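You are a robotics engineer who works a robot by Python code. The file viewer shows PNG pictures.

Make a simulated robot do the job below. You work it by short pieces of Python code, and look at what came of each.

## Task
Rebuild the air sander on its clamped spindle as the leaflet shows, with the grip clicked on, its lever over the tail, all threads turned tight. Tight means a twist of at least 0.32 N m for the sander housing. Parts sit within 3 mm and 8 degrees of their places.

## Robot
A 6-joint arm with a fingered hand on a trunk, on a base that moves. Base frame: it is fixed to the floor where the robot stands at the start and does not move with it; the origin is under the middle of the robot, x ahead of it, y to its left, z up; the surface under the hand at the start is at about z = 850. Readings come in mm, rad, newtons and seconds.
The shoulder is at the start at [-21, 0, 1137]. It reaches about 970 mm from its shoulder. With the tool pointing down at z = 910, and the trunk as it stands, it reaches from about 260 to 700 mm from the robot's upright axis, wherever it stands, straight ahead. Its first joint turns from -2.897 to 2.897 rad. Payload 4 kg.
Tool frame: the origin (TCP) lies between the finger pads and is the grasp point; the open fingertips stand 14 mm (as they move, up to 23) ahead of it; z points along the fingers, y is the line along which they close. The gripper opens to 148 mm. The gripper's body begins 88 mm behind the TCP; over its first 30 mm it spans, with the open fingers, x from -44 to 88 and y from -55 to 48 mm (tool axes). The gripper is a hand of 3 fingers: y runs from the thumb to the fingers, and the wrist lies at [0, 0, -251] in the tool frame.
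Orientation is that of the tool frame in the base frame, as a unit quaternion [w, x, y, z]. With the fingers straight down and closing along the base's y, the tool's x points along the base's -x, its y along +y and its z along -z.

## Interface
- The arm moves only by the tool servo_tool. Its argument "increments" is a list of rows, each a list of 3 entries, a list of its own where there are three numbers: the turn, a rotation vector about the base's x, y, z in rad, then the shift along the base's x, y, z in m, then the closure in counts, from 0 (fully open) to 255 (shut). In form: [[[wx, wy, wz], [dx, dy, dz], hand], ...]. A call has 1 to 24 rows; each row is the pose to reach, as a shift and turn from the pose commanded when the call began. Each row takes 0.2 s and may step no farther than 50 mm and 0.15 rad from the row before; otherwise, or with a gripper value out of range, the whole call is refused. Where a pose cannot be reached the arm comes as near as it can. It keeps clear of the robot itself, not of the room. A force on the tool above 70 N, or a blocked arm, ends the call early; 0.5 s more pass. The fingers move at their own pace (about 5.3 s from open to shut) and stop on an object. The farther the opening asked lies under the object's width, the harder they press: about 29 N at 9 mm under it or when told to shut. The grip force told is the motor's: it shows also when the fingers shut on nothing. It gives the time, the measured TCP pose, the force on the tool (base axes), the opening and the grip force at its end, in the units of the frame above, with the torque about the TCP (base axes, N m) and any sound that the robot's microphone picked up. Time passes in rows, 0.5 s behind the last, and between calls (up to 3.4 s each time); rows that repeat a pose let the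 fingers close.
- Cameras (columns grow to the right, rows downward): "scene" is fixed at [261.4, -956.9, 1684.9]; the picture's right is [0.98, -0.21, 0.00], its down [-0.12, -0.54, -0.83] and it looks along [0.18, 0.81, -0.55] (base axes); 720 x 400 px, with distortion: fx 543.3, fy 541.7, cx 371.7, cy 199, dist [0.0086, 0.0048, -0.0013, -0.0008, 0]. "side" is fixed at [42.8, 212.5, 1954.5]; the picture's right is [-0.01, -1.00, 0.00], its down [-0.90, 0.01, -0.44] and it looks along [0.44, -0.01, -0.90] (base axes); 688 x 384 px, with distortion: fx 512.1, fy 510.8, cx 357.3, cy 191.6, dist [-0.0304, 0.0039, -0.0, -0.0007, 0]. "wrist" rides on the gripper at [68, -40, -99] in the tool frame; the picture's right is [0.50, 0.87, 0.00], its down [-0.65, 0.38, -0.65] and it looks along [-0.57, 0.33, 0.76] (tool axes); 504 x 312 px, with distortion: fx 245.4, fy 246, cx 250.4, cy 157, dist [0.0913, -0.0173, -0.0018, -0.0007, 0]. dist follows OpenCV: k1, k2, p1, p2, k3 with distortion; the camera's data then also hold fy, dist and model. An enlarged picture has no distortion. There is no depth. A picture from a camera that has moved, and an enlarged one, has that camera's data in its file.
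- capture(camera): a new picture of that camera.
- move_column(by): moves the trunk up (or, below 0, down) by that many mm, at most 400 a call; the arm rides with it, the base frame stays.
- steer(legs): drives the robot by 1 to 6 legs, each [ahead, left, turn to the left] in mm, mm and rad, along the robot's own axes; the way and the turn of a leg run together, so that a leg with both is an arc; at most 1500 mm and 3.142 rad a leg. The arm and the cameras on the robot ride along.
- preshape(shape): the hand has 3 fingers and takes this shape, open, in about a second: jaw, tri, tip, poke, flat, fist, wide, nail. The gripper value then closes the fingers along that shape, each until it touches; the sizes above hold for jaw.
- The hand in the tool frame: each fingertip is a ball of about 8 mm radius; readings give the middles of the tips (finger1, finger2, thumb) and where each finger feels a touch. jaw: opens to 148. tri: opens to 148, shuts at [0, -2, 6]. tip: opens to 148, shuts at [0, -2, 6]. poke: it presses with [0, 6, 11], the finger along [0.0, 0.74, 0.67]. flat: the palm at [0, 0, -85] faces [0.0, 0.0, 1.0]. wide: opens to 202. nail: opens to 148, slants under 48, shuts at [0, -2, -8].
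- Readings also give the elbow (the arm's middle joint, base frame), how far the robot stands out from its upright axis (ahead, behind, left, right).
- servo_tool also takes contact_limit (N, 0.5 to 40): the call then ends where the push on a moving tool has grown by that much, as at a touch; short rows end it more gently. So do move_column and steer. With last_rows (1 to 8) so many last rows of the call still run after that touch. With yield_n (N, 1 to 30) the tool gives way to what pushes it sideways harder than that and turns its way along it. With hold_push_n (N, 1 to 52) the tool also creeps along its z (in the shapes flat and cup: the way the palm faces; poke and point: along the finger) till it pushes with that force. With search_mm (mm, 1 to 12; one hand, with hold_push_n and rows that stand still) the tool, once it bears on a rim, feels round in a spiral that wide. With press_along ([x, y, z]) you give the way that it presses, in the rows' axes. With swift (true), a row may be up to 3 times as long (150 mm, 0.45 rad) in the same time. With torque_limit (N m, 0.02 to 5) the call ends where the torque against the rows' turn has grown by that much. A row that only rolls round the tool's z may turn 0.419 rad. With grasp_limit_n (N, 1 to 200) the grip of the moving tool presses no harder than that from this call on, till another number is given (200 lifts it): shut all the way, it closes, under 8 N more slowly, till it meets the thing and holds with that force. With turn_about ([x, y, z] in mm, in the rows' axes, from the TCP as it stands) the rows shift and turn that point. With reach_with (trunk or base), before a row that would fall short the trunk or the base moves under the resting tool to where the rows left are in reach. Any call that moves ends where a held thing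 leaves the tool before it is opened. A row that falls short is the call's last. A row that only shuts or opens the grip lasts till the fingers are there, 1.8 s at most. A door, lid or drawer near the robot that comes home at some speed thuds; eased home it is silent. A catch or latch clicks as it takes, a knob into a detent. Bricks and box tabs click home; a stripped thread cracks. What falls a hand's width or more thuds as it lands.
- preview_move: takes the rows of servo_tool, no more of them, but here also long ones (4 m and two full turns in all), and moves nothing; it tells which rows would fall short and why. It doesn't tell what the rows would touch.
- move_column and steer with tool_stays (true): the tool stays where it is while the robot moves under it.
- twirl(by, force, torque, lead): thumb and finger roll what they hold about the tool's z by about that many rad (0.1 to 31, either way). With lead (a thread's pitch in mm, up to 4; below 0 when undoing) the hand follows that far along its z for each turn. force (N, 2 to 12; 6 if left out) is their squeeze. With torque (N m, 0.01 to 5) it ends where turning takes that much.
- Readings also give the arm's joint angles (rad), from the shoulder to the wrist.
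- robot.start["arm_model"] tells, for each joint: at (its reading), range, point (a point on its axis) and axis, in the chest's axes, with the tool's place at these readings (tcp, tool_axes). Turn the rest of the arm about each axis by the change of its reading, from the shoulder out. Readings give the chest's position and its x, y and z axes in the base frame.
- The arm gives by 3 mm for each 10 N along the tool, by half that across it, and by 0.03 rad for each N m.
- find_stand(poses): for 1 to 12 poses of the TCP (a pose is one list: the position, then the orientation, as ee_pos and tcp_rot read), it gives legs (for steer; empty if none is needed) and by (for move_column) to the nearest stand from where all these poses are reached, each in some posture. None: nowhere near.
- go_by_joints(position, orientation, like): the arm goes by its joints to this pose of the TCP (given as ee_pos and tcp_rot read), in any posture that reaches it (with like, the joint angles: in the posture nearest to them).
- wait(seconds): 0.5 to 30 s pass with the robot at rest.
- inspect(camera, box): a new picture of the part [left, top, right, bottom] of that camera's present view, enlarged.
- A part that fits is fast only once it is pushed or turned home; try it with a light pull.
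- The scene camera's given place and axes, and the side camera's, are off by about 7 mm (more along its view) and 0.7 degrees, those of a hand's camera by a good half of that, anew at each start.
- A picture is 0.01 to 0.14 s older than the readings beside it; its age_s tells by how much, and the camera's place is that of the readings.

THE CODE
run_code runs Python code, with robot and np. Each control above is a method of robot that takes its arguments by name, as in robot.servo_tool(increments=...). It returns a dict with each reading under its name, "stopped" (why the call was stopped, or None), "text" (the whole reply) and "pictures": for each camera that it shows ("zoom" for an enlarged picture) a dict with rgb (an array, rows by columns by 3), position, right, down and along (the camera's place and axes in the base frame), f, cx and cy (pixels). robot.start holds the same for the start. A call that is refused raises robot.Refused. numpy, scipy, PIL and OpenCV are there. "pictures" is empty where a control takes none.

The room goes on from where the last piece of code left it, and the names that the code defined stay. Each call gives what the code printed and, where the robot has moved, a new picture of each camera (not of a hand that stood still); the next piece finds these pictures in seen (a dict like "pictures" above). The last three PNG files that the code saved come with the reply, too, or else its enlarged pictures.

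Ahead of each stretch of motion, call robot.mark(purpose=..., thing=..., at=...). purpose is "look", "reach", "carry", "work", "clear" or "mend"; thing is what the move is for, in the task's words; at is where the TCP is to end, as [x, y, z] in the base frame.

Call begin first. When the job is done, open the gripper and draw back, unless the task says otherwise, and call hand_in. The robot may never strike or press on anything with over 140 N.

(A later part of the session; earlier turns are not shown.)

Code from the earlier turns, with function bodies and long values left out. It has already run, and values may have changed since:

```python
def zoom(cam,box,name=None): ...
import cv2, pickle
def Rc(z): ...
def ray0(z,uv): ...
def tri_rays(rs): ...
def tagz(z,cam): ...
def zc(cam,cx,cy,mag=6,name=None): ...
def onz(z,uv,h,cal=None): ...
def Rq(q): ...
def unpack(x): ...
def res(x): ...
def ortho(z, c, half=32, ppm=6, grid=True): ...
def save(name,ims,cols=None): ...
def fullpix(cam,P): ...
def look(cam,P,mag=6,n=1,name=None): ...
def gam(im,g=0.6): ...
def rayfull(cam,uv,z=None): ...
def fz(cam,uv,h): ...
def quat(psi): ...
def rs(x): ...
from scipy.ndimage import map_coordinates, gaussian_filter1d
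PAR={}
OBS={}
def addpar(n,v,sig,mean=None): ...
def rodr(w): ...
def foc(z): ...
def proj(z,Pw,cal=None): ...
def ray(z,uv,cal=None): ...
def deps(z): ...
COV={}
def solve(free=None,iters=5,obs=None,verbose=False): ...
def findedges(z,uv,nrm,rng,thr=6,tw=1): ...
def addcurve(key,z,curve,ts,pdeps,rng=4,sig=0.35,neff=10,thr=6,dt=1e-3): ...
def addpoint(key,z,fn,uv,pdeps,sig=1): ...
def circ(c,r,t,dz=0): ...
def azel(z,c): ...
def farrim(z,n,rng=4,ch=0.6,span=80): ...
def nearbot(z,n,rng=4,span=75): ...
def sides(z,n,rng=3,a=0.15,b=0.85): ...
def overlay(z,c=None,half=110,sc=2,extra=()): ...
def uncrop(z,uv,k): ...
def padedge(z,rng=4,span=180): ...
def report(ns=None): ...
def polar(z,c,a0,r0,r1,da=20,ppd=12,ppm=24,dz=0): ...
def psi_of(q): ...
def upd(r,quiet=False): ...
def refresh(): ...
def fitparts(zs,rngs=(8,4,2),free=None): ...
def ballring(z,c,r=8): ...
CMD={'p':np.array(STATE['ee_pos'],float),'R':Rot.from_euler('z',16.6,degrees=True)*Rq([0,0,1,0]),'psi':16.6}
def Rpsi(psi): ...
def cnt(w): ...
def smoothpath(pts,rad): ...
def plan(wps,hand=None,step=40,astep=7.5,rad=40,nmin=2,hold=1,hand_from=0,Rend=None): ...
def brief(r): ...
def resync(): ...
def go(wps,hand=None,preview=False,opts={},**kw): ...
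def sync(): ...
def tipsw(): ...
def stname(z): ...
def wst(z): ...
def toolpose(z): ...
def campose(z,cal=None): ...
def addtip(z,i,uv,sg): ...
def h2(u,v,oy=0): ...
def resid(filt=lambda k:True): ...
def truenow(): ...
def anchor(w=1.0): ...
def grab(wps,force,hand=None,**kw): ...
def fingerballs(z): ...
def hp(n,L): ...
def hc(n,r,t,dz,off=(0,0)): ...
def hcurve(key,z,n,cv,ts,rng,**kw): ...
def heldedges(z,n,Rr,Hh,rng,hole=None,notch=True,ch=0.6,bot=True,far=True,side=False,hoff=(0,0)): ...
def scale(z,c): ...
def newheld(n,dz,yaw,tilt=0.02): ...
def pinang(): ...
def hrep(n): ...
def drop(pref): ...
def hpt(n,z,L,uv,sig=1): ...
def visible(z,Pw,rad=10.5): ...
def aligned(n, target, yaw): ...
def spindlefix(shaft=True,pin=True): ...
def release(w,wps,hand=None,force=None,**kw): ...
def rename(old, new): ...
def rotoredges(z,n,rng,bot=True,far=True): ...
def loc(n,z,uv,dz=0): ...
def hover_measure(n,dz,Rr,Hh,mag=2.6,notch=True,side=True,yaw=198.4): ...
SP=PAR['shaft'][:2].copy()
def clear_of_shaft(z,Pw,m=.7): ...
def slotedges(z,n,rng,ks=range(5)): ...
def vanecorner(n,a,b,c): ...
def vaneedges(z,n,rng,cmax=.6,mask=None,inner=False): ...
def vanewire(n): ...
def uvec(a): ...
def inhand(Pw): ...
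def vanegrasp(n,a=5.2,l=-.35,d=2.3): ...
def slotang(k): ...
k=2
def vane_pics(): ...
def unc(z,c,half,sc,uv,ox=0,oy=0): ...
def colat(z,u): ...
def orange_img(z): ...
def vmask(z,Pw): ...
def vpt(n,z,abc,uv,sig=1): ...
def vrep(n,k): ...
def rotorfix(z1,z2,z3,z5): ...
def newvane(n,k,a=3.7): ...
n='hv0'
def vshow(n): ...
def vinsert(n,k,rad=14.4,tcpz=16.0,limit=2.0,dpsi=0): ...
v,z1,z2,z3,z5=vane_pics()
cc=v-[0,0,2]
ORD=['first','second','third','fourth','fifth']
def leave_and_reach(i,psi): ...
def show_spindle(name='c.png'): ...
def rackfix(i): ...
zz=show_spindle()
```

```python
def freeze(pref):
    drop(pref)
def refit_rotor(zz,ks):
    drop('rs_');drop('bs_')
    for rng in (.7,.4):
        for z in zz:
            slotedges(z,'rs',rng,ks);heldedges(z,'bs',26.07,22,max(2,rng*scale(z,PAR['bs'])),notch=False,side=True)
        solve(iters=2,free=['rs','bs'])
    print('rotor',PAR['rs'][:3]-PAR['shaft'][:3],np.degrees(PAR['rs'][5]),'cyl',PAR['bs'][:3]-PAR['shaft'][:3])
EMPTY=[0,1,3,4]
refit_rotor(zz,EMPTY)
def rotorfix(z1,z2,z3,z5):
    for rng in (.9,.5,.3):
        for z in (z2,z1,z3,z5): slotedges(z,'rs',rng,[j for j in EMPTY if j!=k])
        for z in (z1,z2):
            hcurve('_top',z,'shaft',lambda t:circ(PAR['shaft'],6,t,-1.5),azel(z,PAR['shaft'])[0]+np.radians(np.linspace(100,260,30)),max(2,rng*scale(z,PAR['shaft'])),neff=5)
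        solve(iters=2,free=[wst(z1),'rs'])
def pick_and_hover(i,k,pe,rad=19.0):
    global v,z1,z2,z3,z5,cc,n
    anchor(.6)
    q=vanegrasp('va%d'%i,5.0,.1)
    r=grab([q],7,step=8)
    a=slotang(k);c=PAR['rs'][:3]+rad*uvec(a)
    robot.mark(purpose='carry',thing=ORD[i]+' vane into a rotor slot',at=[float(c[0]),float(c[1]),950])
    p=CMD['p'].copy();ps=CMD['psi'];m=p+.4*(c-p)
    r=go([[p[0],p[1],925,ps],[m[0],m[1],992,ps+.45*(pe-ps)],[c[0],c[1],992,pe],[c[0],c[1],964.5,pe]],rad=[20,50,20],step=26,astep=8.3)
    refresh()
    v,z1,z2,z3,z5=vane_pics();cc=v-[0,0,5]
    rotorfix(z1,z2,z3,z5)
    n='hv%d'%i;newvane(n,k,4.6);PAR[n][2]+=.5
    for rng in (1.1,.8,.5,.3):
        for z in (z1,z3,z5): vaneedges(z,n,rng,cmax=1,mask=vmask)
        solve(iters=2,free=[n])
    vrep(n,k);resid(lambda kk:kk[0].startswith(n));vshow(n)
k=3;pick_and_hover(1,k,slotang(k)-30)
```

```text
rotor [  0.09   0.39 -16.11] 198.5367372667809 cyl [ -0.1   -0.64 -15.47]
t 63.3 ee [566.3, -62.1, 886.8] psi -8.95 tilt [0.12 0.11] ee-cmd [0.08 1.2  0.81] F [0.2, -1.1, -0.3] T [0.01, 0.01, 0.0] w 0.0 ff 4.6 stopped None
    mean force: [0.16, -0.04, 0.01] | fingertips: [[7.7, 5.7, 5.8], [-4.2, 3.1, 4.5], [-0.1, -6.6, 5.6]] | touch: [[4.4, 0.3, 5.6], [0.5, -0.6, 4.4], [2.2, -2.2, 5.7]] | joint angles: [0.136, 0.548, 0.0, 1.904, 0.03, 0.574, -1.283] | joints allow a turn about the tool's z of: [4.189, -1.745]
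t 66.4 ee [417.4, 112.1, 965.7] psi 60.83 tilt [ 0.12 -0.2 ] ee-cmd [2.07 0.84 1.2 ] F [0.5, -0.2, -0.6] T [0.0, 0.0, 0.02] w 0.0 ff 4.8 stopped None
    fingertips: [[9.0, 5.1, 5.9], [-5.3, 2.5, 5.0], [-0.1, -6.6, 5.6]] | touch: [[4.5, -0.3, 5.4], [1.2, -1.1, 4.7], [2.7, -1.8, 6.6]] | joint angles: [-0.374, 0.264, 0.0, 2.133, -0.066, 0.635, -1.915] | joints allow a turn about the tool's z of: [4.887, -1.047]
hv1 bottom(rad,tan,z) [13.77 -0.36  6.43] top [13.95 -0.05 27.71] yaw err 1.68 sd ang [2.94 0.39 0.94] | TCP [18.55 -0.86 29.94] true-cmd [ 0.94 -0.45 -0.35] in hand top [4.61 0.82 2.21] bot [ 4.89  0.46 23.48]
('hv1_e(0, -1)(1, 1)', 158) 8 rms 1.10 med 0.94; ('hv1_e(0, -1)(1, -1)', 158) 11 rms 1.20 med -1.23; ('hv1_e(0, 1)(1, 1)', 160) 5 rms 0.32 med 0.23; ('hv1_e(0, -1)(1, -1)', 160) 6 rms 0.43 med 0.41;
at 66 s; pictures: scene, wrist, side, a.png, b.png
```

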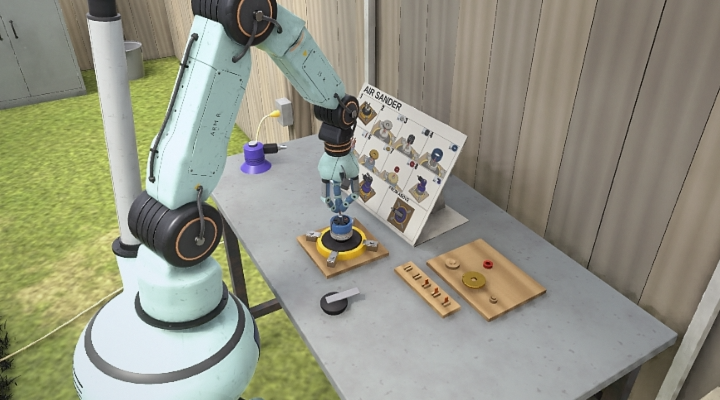

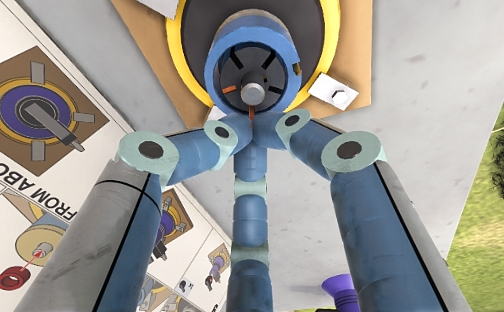

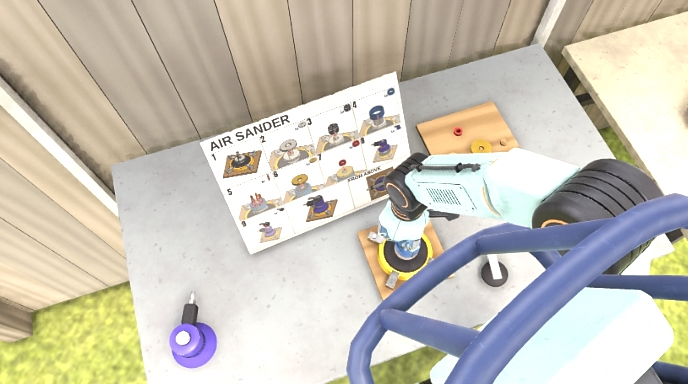

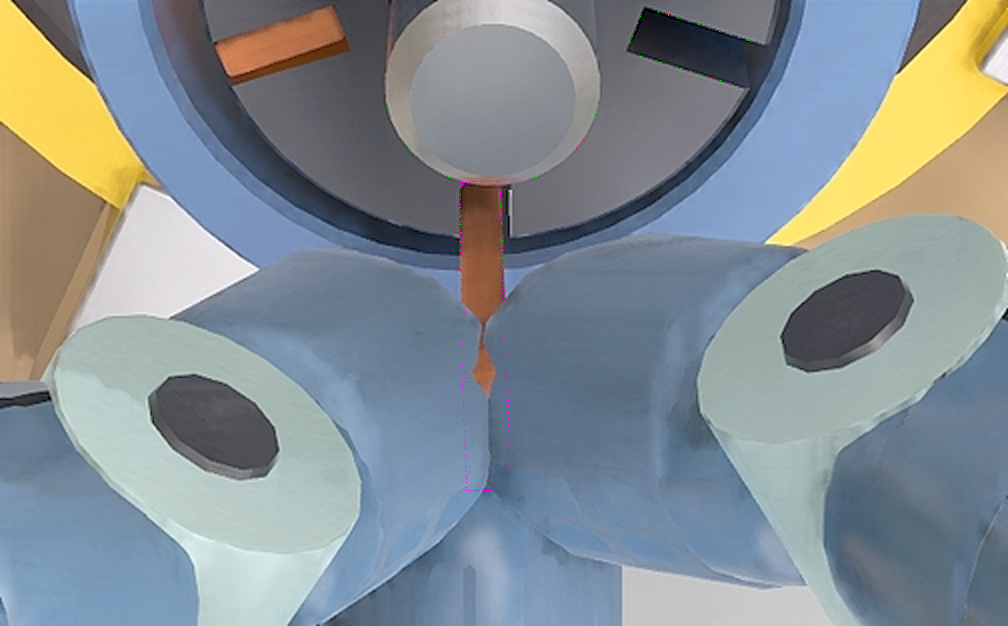

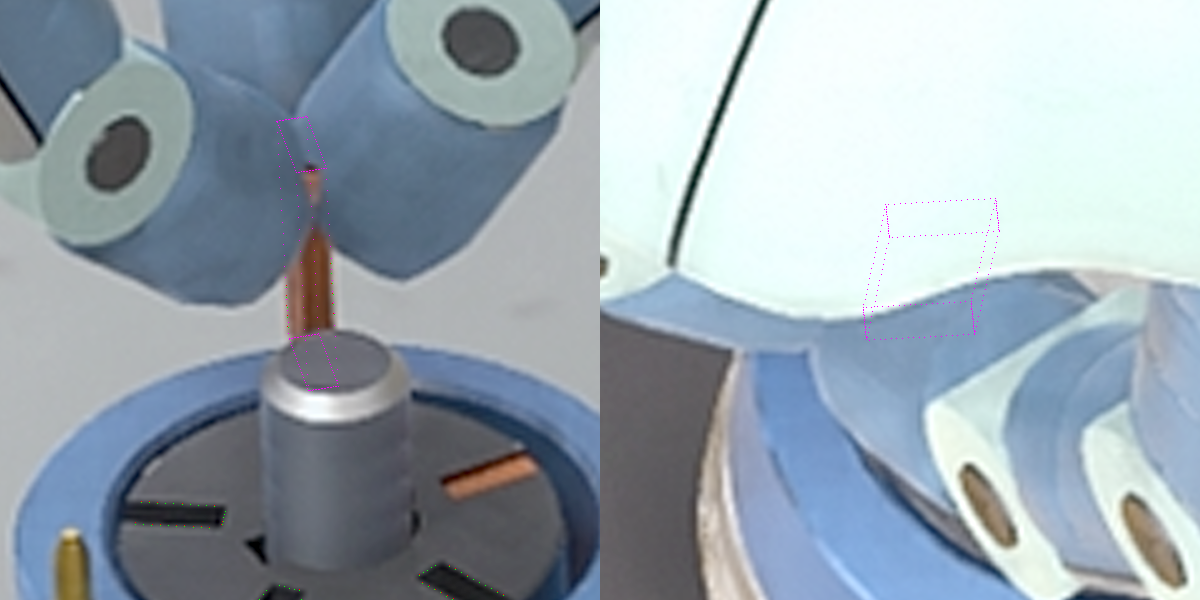

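```python
vpt(n,z1,(-1,0,0),h2(484,374),1.5);vpt(n,z3,(-1,0,0),unc(z3,cc,60,5,(314,171)),1)
solve(iters=3,free=[n]);vrep(n,k)
z6=look('wrist',hp(n,vanecorner(n,-1,0,.5)),6,n=3)
save('a.png',[gam(overlay(z6,hp(n,vanecorner(n,-1,0,.5)),90,4,extra=e),.7) for e in ([],[vanewire(n)[::2]])])
```

```text
hv1 bottom(rad,tan,z) [13.8  -0.35  6.43] top [13.79 -0.09 27.71] yaw err 1.58 sd ang [2.07 0.34 0.94] | TCP [18.55 -0.86 29.94] true-cmd [ 0.94 -0.45 -0.35] in hand top [4.77 0.79 2.21] bot [ 4.85  0.47 23.49]
at 66 s; pictures: a.png
```

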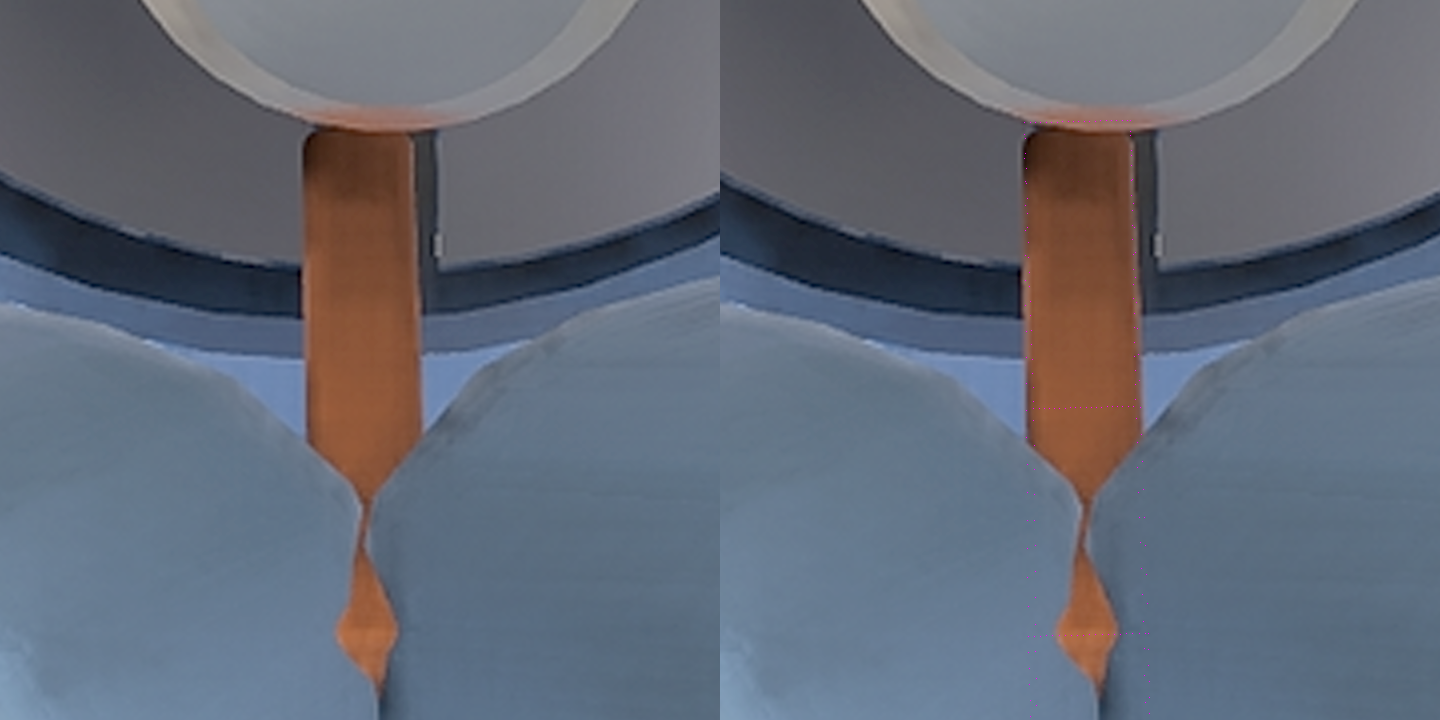

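```python
def after_insert():
    global v,z1,z2,z3,z5,cc
    p0,R0=truenow();h=PAR[n].copy();Wl=(vanewire(n)-p0)@R0;bl=(hp(n,vanecorner(n,0,0,1))-p0)@R0
    refresh()
    v,z1,z2,z3,z5=vane_pics();cc=v-[0,0,2]
    rotorfix(z1,z2,z3,z5);p,R=truenow();Rk=rodr([0,0,np.radians(slotang(k))])
    print('true-cmd',p-CMD['p'],'TCP',(p-PAR['rs'][:3])@Rk,'vane bottom if rigid',(p+R@bl-PAR['rs'][:3])@Rk)
    E=(p+Wl@R.T)[::2]
    save('a.png',gam(overlay(z1,extra=[E]),.7));save('b.png',[gam(overlay(z,cc,60,5,extra=[E]),.7) for z in (z3,z5)])
r=vinsert(n,k,14.3,dpsi=-1);after_insert()
```

```text
t 68.6 ee [415.6, 112.8, 950.5] psi 59.90 tilt [ 0.02 -0.26] ee-cmd [ 0.54  1.05 -0.06] F [0.8, 0.1, 0.2] T [0.02, -0.01, -0.01] w 0.0 ff 4.9 stopped None
    fingertips: [[9.0, 5.1, 5.9], [-5.3, 2.5, 5.0], [-0.1, -6.6, 5.6]] | touch: [[4.9, 0.0, 5.9], [0.6, -0.9, 5.2], [2.9, -2.3, 6.1]] | joint angles: [-0.375, 0.29, 0.0, 2.143, -0.07, 0.595, -1.894] | joints allow a turn about the tool's z of: [4.887, -1.047]
true-cmd [-0.03 -0.09 -0.29] TCP [19.38  0.22 16.09] vane bottom if rigid [14.64  0.83 -7.43]
at 69 s; pictures: scene, wrist, side, a.png, b.png
```

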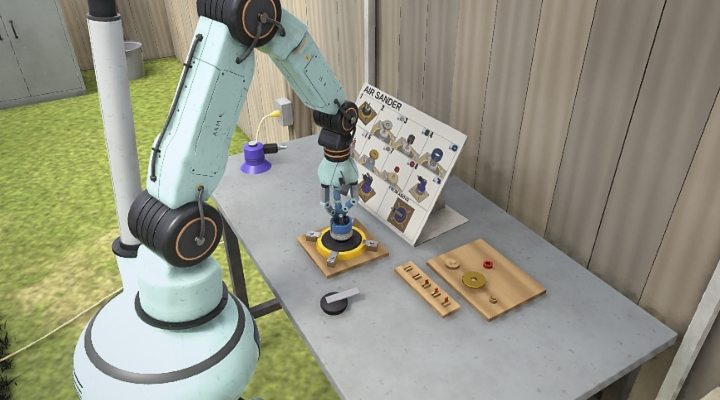

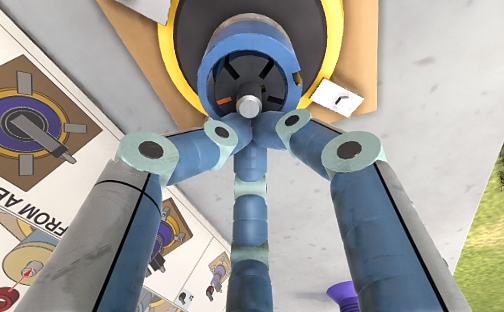

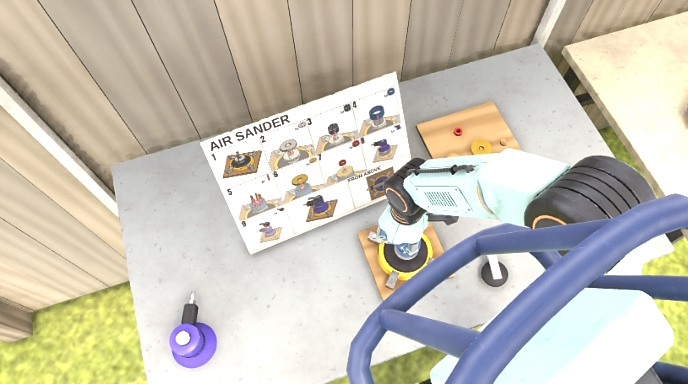

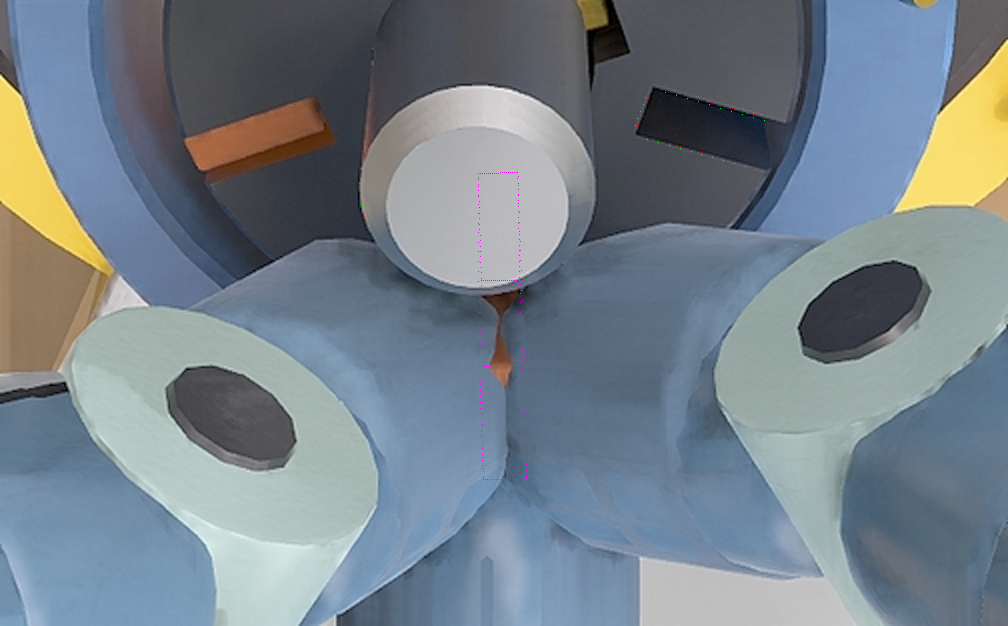

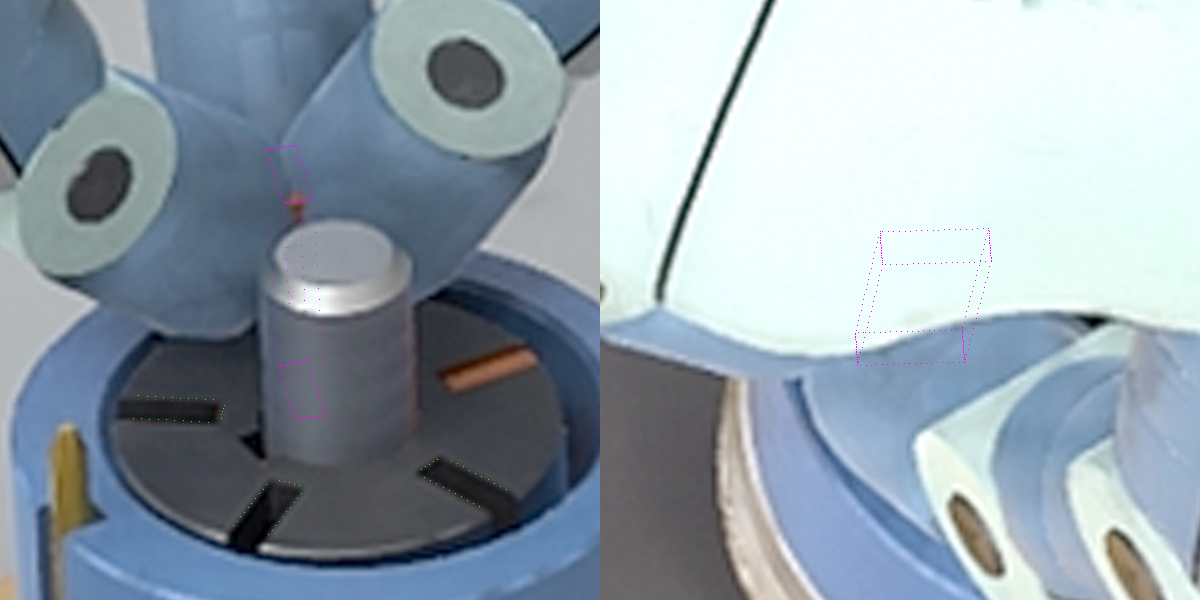

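```python
drop('rs_');drop('hv')
leave_and_reach(2,-9);rackfix(2);zz=show_spindle()
EMPTY=[0,1,4];refit_rotor(zz,EMPTY);refit_rotor(zz,EMPTY)
```

```text
t 70.5 ee [415.0, 112.0, 978.7] psi 59.90 tilt [ 0.02 -0.26] ee-cmd [-0.06  0.25  0.7 ] F [0.2, -0.4, 0.1] T [0.01, -0.01, -0.01] w 13.5 ff 0.1 stopped None
    fingertips: [[13.6, 8.2, 5.4], [-12.2, 7.4, 5.6], [-0.2, -15.5, 5.9]] | joint angles: [-0.379, 0.236, 0.0, 2.126, -0.065, 0.668, -1.899] | joints allow a turn about the tool's z of: [4.887, -1.047]
t 73.5 ee [579.1, -95.2, 903.4] psi -8.95 tilt [-0.12 -0.11] ee-cmd [ 0.87 -0.12  0.4 ] F [0.4, 0.0, 0.6] T [0.0, 0.0, -0.01] w 13.5 ff 0.1 stopped None
    fingertips: [[13.6, 8.2, 5.4], [-12.2, 7.4, 5.6], [-0.2, -15.5, 5.9]] | joint angles: [0.206, 0.524, 0.0, 1.881, 0.044, 0.614, -1.365] | joints allow a turn about the tool's z of: [4.363, -1.571]
true-cmd [0.08 0.38 0.04] vane in hand [ 5.57 -0.35 19.29] seed -4.244434044586313 14
rotor [ -0.23   0.32 -16.1 ] 199.4952411049254 cyl [ -0.12  -0.64 -15.46]
rotor [ -0.23   0.32 -16.1 ] 199.49553356457565 cyl [ -0.12  -0.64 -15.46]
at 73 s; pictures: scene, wrist, side, a.png, c.png
```

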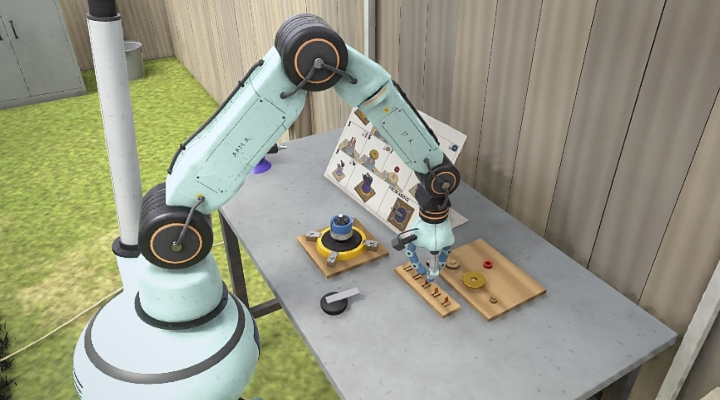

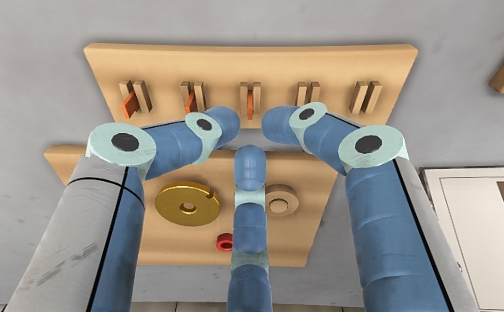

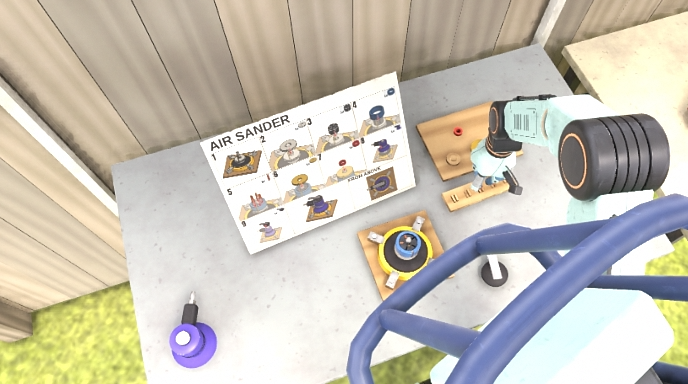

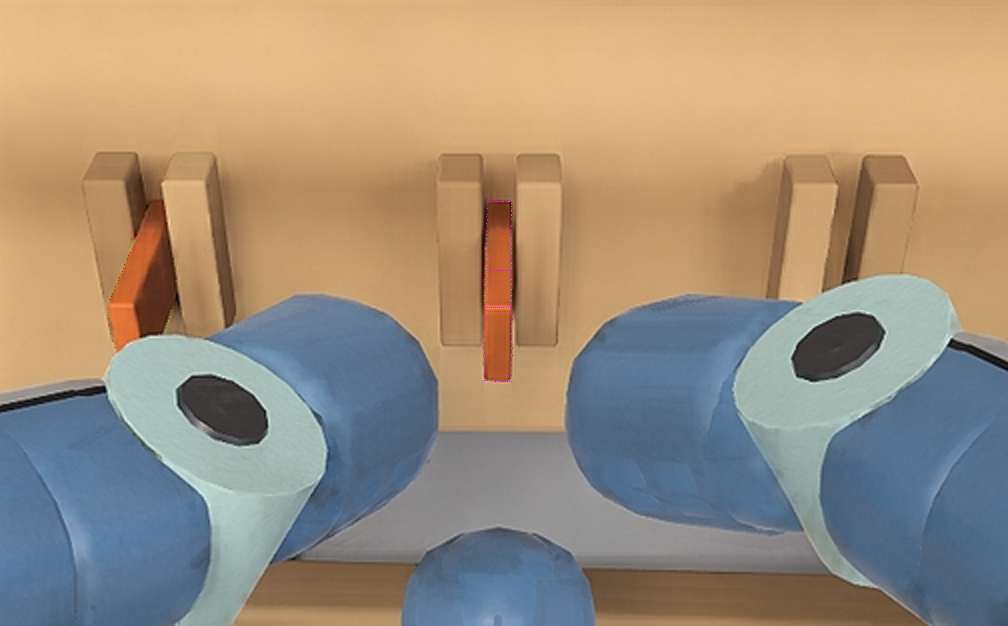

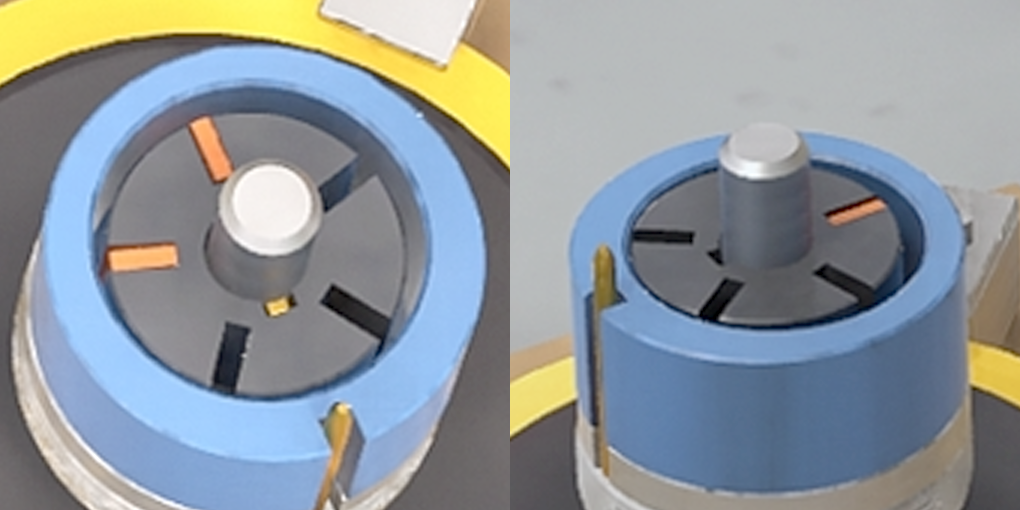

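```python
k=1;pick_and_hover(2,k,slotang(k)-390,19.4)
```

```text
t 75.9 ee [577.2, -95.2, 884.6] psi -8.95 tilt [-0.24 -0.1 ] ee-cmd [-0.75  0.24 -1.44] F [0.1, -0.5, 0.4] T [0.02, -0.01, 0.01] w 0.5 ff 5.2 stopped None
    mean force: [-0.1, 0.02, 0.12] | fingertips: [[7.8, 5.2, 7.0], [-3.7, 2.9, 4.9], [0.2, -8.2, 6.5]] | touch: [[4.2, -0.4, 6.6], [1.1, 0.0, 4.8], [2.5, -2.2, 5.8]] | joint angles: [0.204, 0.56, 0.0, 1.883, 0.045, 0.576, -1.367] | joints allow a turn about the tool's z of: [4.363, -1.571]
t 79.0 ee [427.2, 76.2, 967.1] psi -82.46 tilt [-0.25  0.06] ee-cmd [ 0.21 -0.61  2.6 ] F [-0.5, 0.0, -0.4] T [0.02, 0.01, -0.03] w 0.5 ff 4.9 stopped None
    fingertips: [[7.8, 5.2, 7.0], [-4.3, 2.9, 4.9], [-0.1, -7.1, 6.1]] | touch: [[4.5, 0.4, 6.6], [0.7, 0.2, 4.8], [2.4, -2.2, 5.8]] | joint angles: [-0.29, 0.234, 0.0, 2.171, -0.061, 0.618, 0.496] | joints allow a turn about the tool's z of: [2.443, -3.491]
hv2 bottom(rad,tan,z) [14.9   0.32  9.25] top [14.02  0.53 30.51] yaw err -1.02 sd ang [1.15 0.99 0.67] | TCP [19.   -0.   31.32] true-cmd [-0.2   0.33  1.03] in hand top [4.99 0.52 0.8 ] bot [ 4.18  0.24 22.06]
('hv2_e(0, -1)(1, 1)', 179) 9 rms 1.27 med 1.21; ('hv2_e(0, -1)(1, -1)', 179) 10 rms 6.99 med -2.15; ('hv2_e(0, 1)(1, 1)', 181) 3 rms 0.58 med -0.03; ('hv2_e(0, 1)(2, 1)', 181) 4 rms 0.68 med -0.04; ('hv2_e(1, -1)(2, 1)', 181) 8 rms 0.33 med -0.30; ('hv2_e(0, -1)(1, 1)', 182) 8 rms 0.46 med -0.11; ('hv2_e(0, -1)(2, 1)', 179) 4 rms 0.20 med -0.01; ('hv2_e(1, -1)(2, 1)', 179) 7 rms 0.98 med 0.36; ('hv2_e(0, -1)(2, 1)', 182) 4 rms 0.76 med -0.71;
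at 79 s; pictures: scene, wrist, side, a.png, b.png
```

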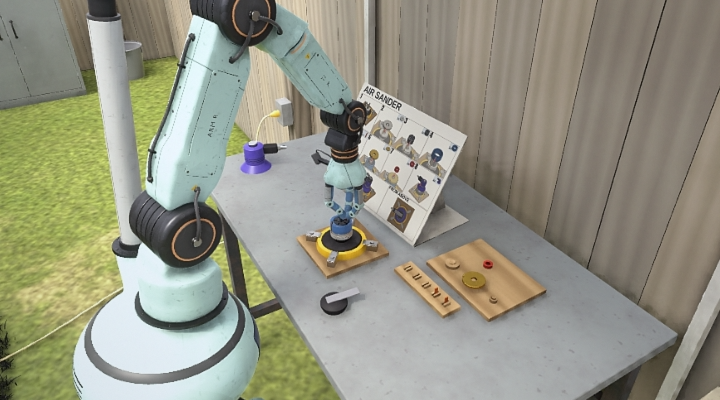

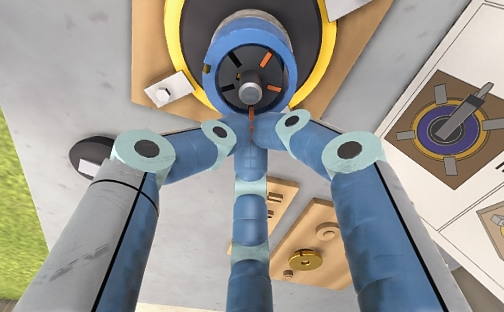

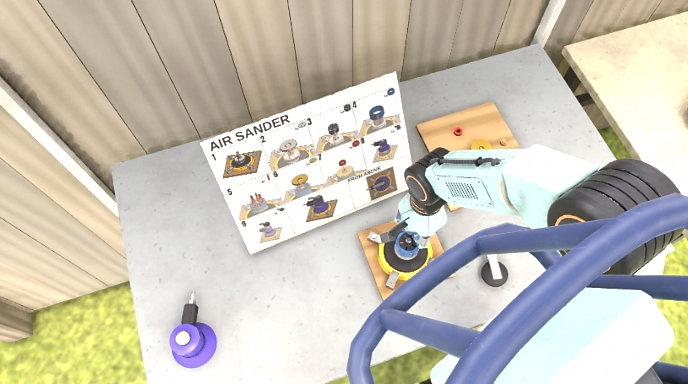

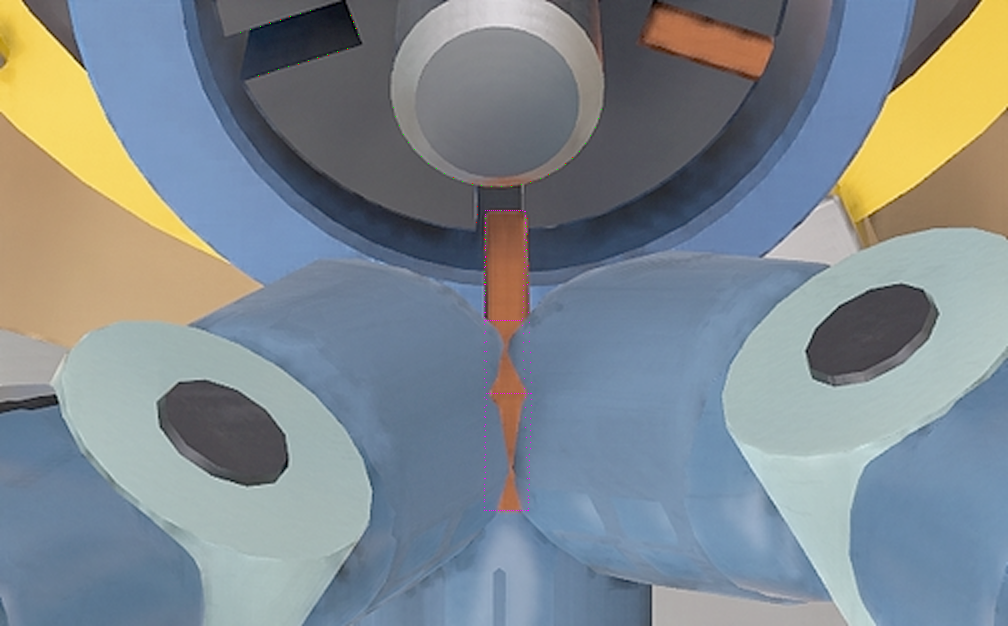

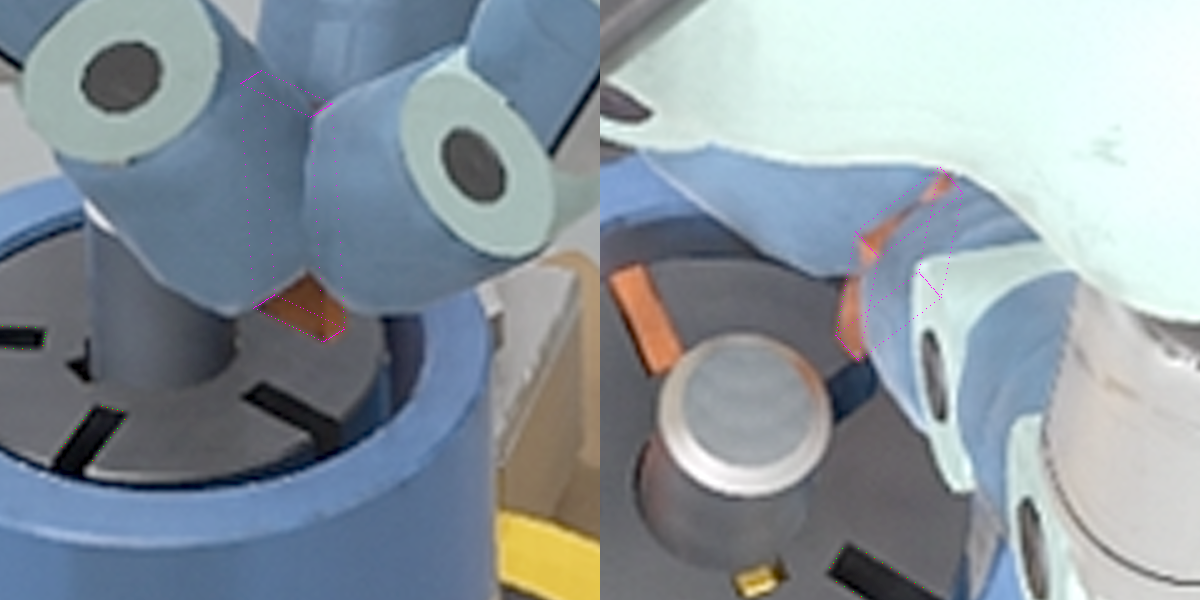

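```python
r=vinsert(n,k,15.0,dpsi=.7);after_insert()
```

```text
t 81.4 ee [426.8, 75.2, 950.1] psi -81.81 tilt [-0.24 -0.1 ] ee-cmd [-0.04 -1.36  0.92] F [-0.6, 0.2, 0.4] T [0.02, -0.04, 0.03] w 0.5 ff 5.0 stopped None
    fingertips: [[7.8, 5.2, 7.0], [-4.3, 2.9, 4.9], [-0.1, -7.1, 6.1]] | touch: [[4.0, 0.2, 5.9], [1.1, 0.4, 3.9], [3.4, -2.3, 5.2]] | joint angles: [-0.286, 0.269, 0.0, 2.182, -0.063, 0.572, 0.485] | joints allow a turn about the tool's z of: [2.443, -3.491]
true-cmd [ 0.11 -0.1  -0.07] TCP [19.65 -0.3  14.89] vane bottom if rigid [15.53 -0.01 -7.19]
at 81 s; pictures: scene, wrist, side, a.png, b.png
```

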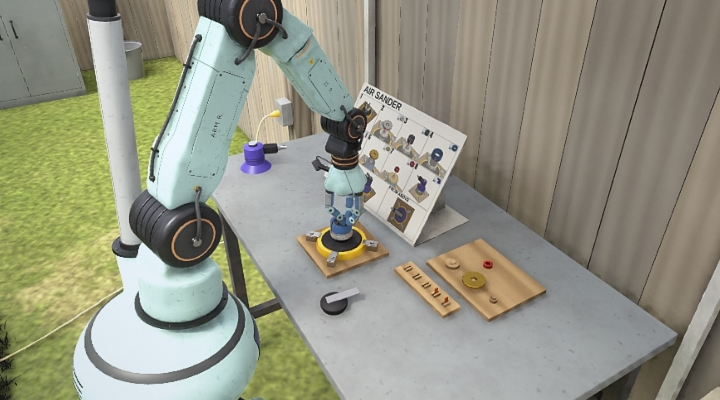

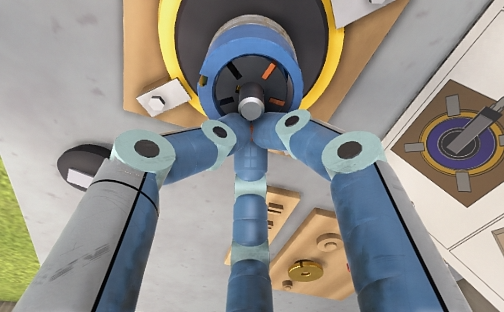

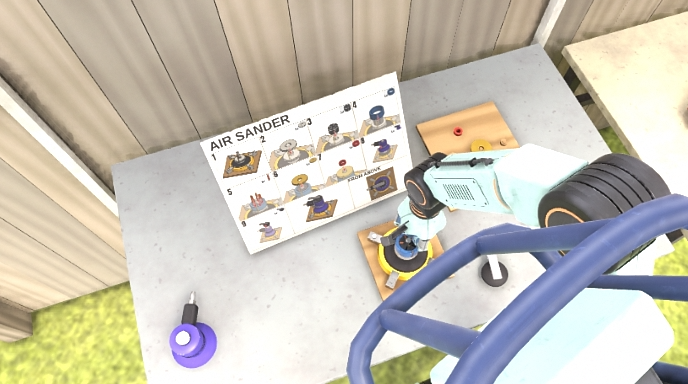

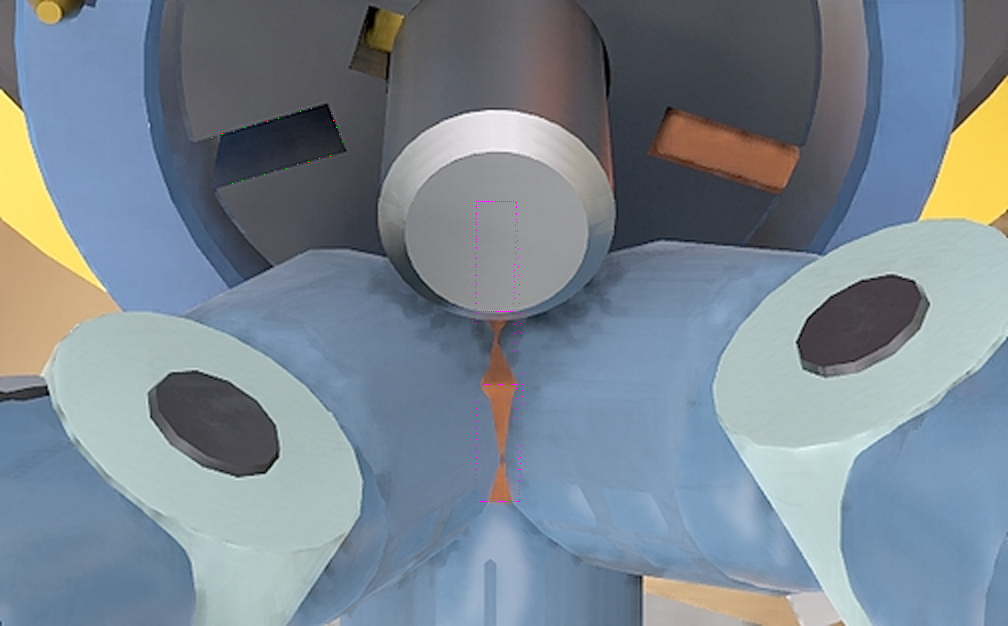

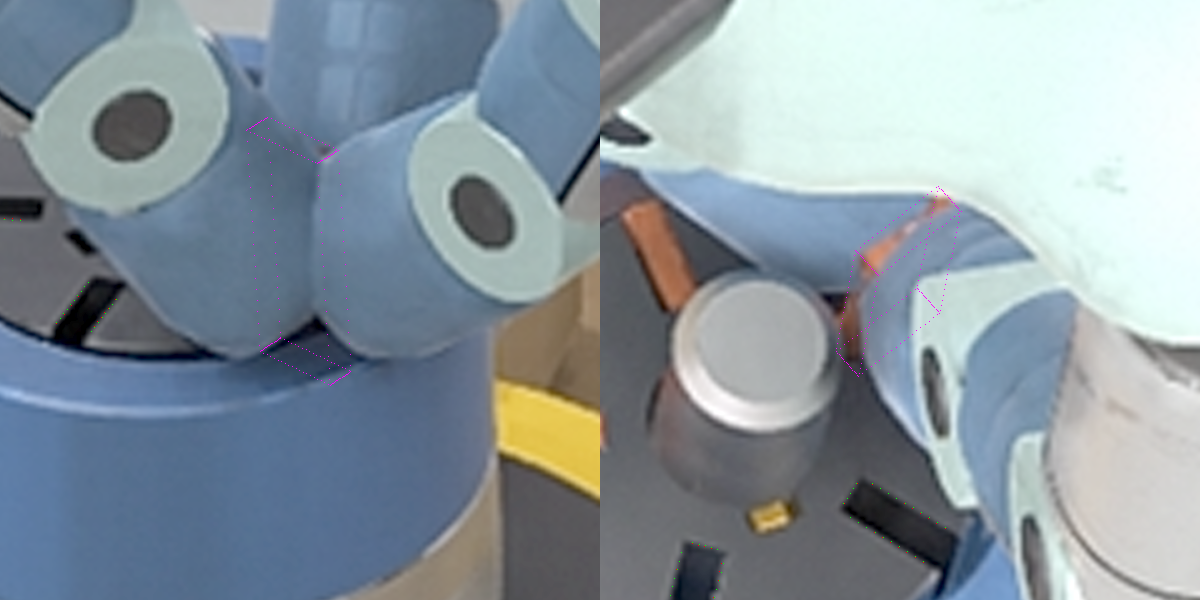

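```python
drop('rs_');drop('hv')
leave_and_reach(3,-189);rackfix(3);zz=show_spindle()
EMPTY=[0,4];refit_rotor(zz,EMPTY)
```

```text
t 83.4 ee [427.2, 76.5, 977.3] psi -81.81 tilt [-0.24 -0.1 ] ee-cmd [ 0.36 -0.06 -0.7 ] F [-0.8, -0.2, 0.2] T [-0.02, -0.01, 0.01] w 14.3 ff 0.1 stopped None
    fingertips: [[12.8, 7.9, 5.7], [-12.6, 6.3, 6.5], [0.4, -15.0, 5.8]] | joint angles: [-0.288, 0.208, 0.0, 2.164, -0.056, 0.649, 0.48] | joints allow a turn about the tool's z of: [2.443, -3.491]
t 87.3 ee [581.0, -129.6, 903.8] psi 171.05 tilt [-0.12 -0.11] ee-cmd [0.58 0.96 0.8 ] F [-0.6, 0.0, -0.1] T [-0.03, -0.03, 0.0] w 14.3 ff 0.1 stopped None
    fingertips: [[12.8, 7.9, 5.7], [-12.5, 7.1, 6.0], [0.4, -15.0, 5.8]] | joint angles: [0.278, 0.529, 0.0, 1.876, 0.058, 0.618, 1.695] | joints allow a turn about the tool's z of: [1.222, -4.712]
true-cmd [ 0.92  1.5  -0.08] vane in hand [ 3.86  1.08 19.23] seed 2.087237510724009 14
rotor [ -0.23   0.31 -16.13] 199.4463954072448 cyl [ -0.13  -0.63 -15.47]
at 87 s; pictures: scene, wrist, side, a.png, c.png
```

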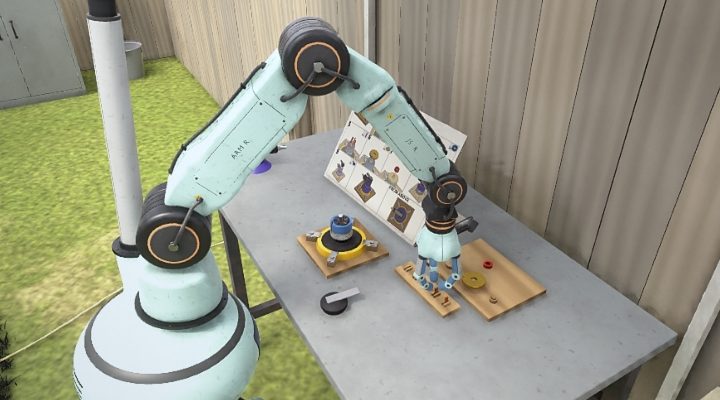

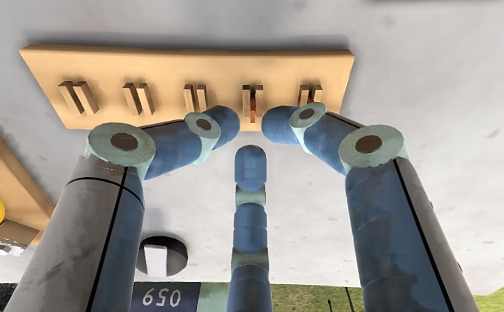

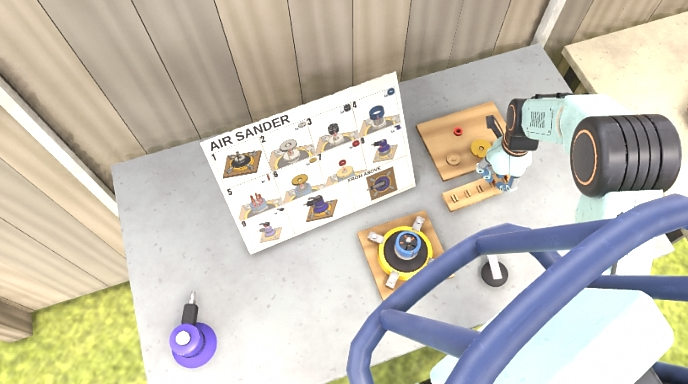

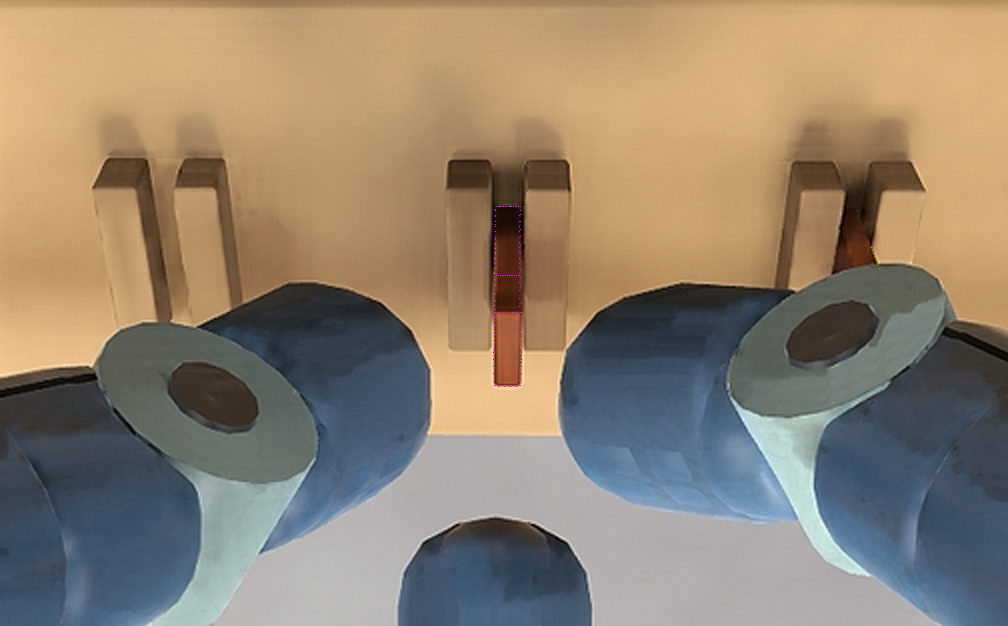

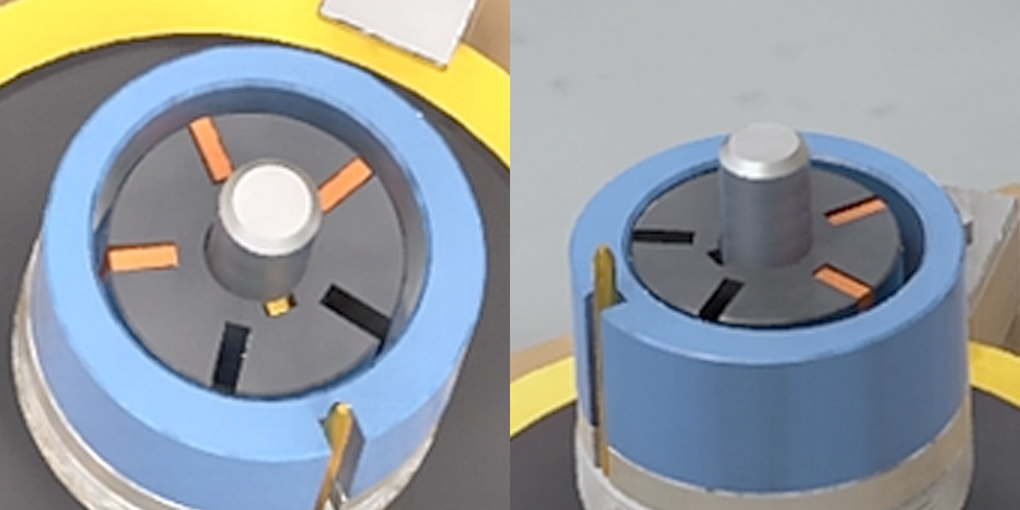

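```python
_vg=vanegrasp
def vanegrasp(n,a=5.0,l=.1,d=2.6): return _vg(n,4.8,.3,2.6)
k=0;pick_and_hover(3,k,slotang(k)-390,19.0)
def borerad(k):
    a=slotang(k);c=PAR['bs'][:3]-1.6*uvec(198.4)-PAR['rs'][:3];u=uvec(a);b=c[:2]@u[:2]
    return b+np.sqrt(19.55**2-c[:2]@c[:2]+b*b)
print([borerad(j) for j in range(5)])
```

```text
t 89.8 ee [580.2, -132.2, 886.7] psi 171.05 tilt [-0.12 -0.11] ee-cmd [-0.21 -1.49  0.38] F [0.4, 0.3, -0.9] T [-0.01, 0.02, 0.01] w 1.9 ff 5.3 stopped None
    mean force: [0.1, 0.28, -0.09] | fingertips: [[6.7, 5.4, 4.8], [-4.1, 2.1, 4.2], [0.2, -7.8, 5.0]] | touch: [[4.2, -0.7, 4.7], [1.1, -1.1, 5.2], [3.4, -2.9, 5.7]] | joint angles: [0.281, 0.56, 0.0, 1.883, 0.061, 0.581, 1.686] | joints allow a turn about the tool's z of: [1.222, -4.712]
t 93.4 ee [404.1, 75.8, 964.2] psi -154.82 tilt [0.11 0.02] ee-cmd [-0.31 -0.74 -0.3 ] F [-0.3, 0.0, 0.2] T [0.01, 0.01, 0.04] w 0.3 ff 4.7 stopped None
    fingertips: [[6.6, 4.2, 5.4], [-3.5, 1.8, 4.7], [0.0, -8.3, 5.6]] | touch: [[5.0, -0.5, 5.6], [1.1, -0.8, 5.6], [1.9, -3.4, 5.7]] | joint angles: [-0.319, 0.206, 0.0, 2.229, -0.066, 0.597, 1.794] | joints allow a turn about the tool's z of: [1.222, -4.712]
hv3 bottom(rad,tan,z) [14.16  0.26  6.3 ] top [14.24  0.11 27.58] yaw err -0.36 sd ang [2.17 1.62 0.69] | TCP [19.23  0.48 29.26] true-cmd [ 0.24 -0.5  -1.  ] in hand top [ 5.   -0.37  1.66] bot [ 5.16 -0.19 22.94]
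('hv3_e(0, -1)(1, 1)', 199) 9 rms 1.15 med 0.77; ('hv3_e(0, -1)(1, -1)', 199) 9 rms 3.53 med -2.07; ('hv3_e(0, 1)(2, 1)', 201) 4 rms 0.75 med 0.62; ('hv3_e(1, 1)(2, 1)', 201) 7 rms 0.63 med 0.46; ('hv3_e(1, 1)(2, 1)', 199) 7 rms 1.10 med -0.11; 
[np.float64(18.87978938412251), np.float64(20.742736594843304), np.float64(20.900222722458434), np.float64(19.112704434275557), np.float64(17.949658883615474)]
at 93 s; pictures: scene, wrist, side, a.png, b.png
```

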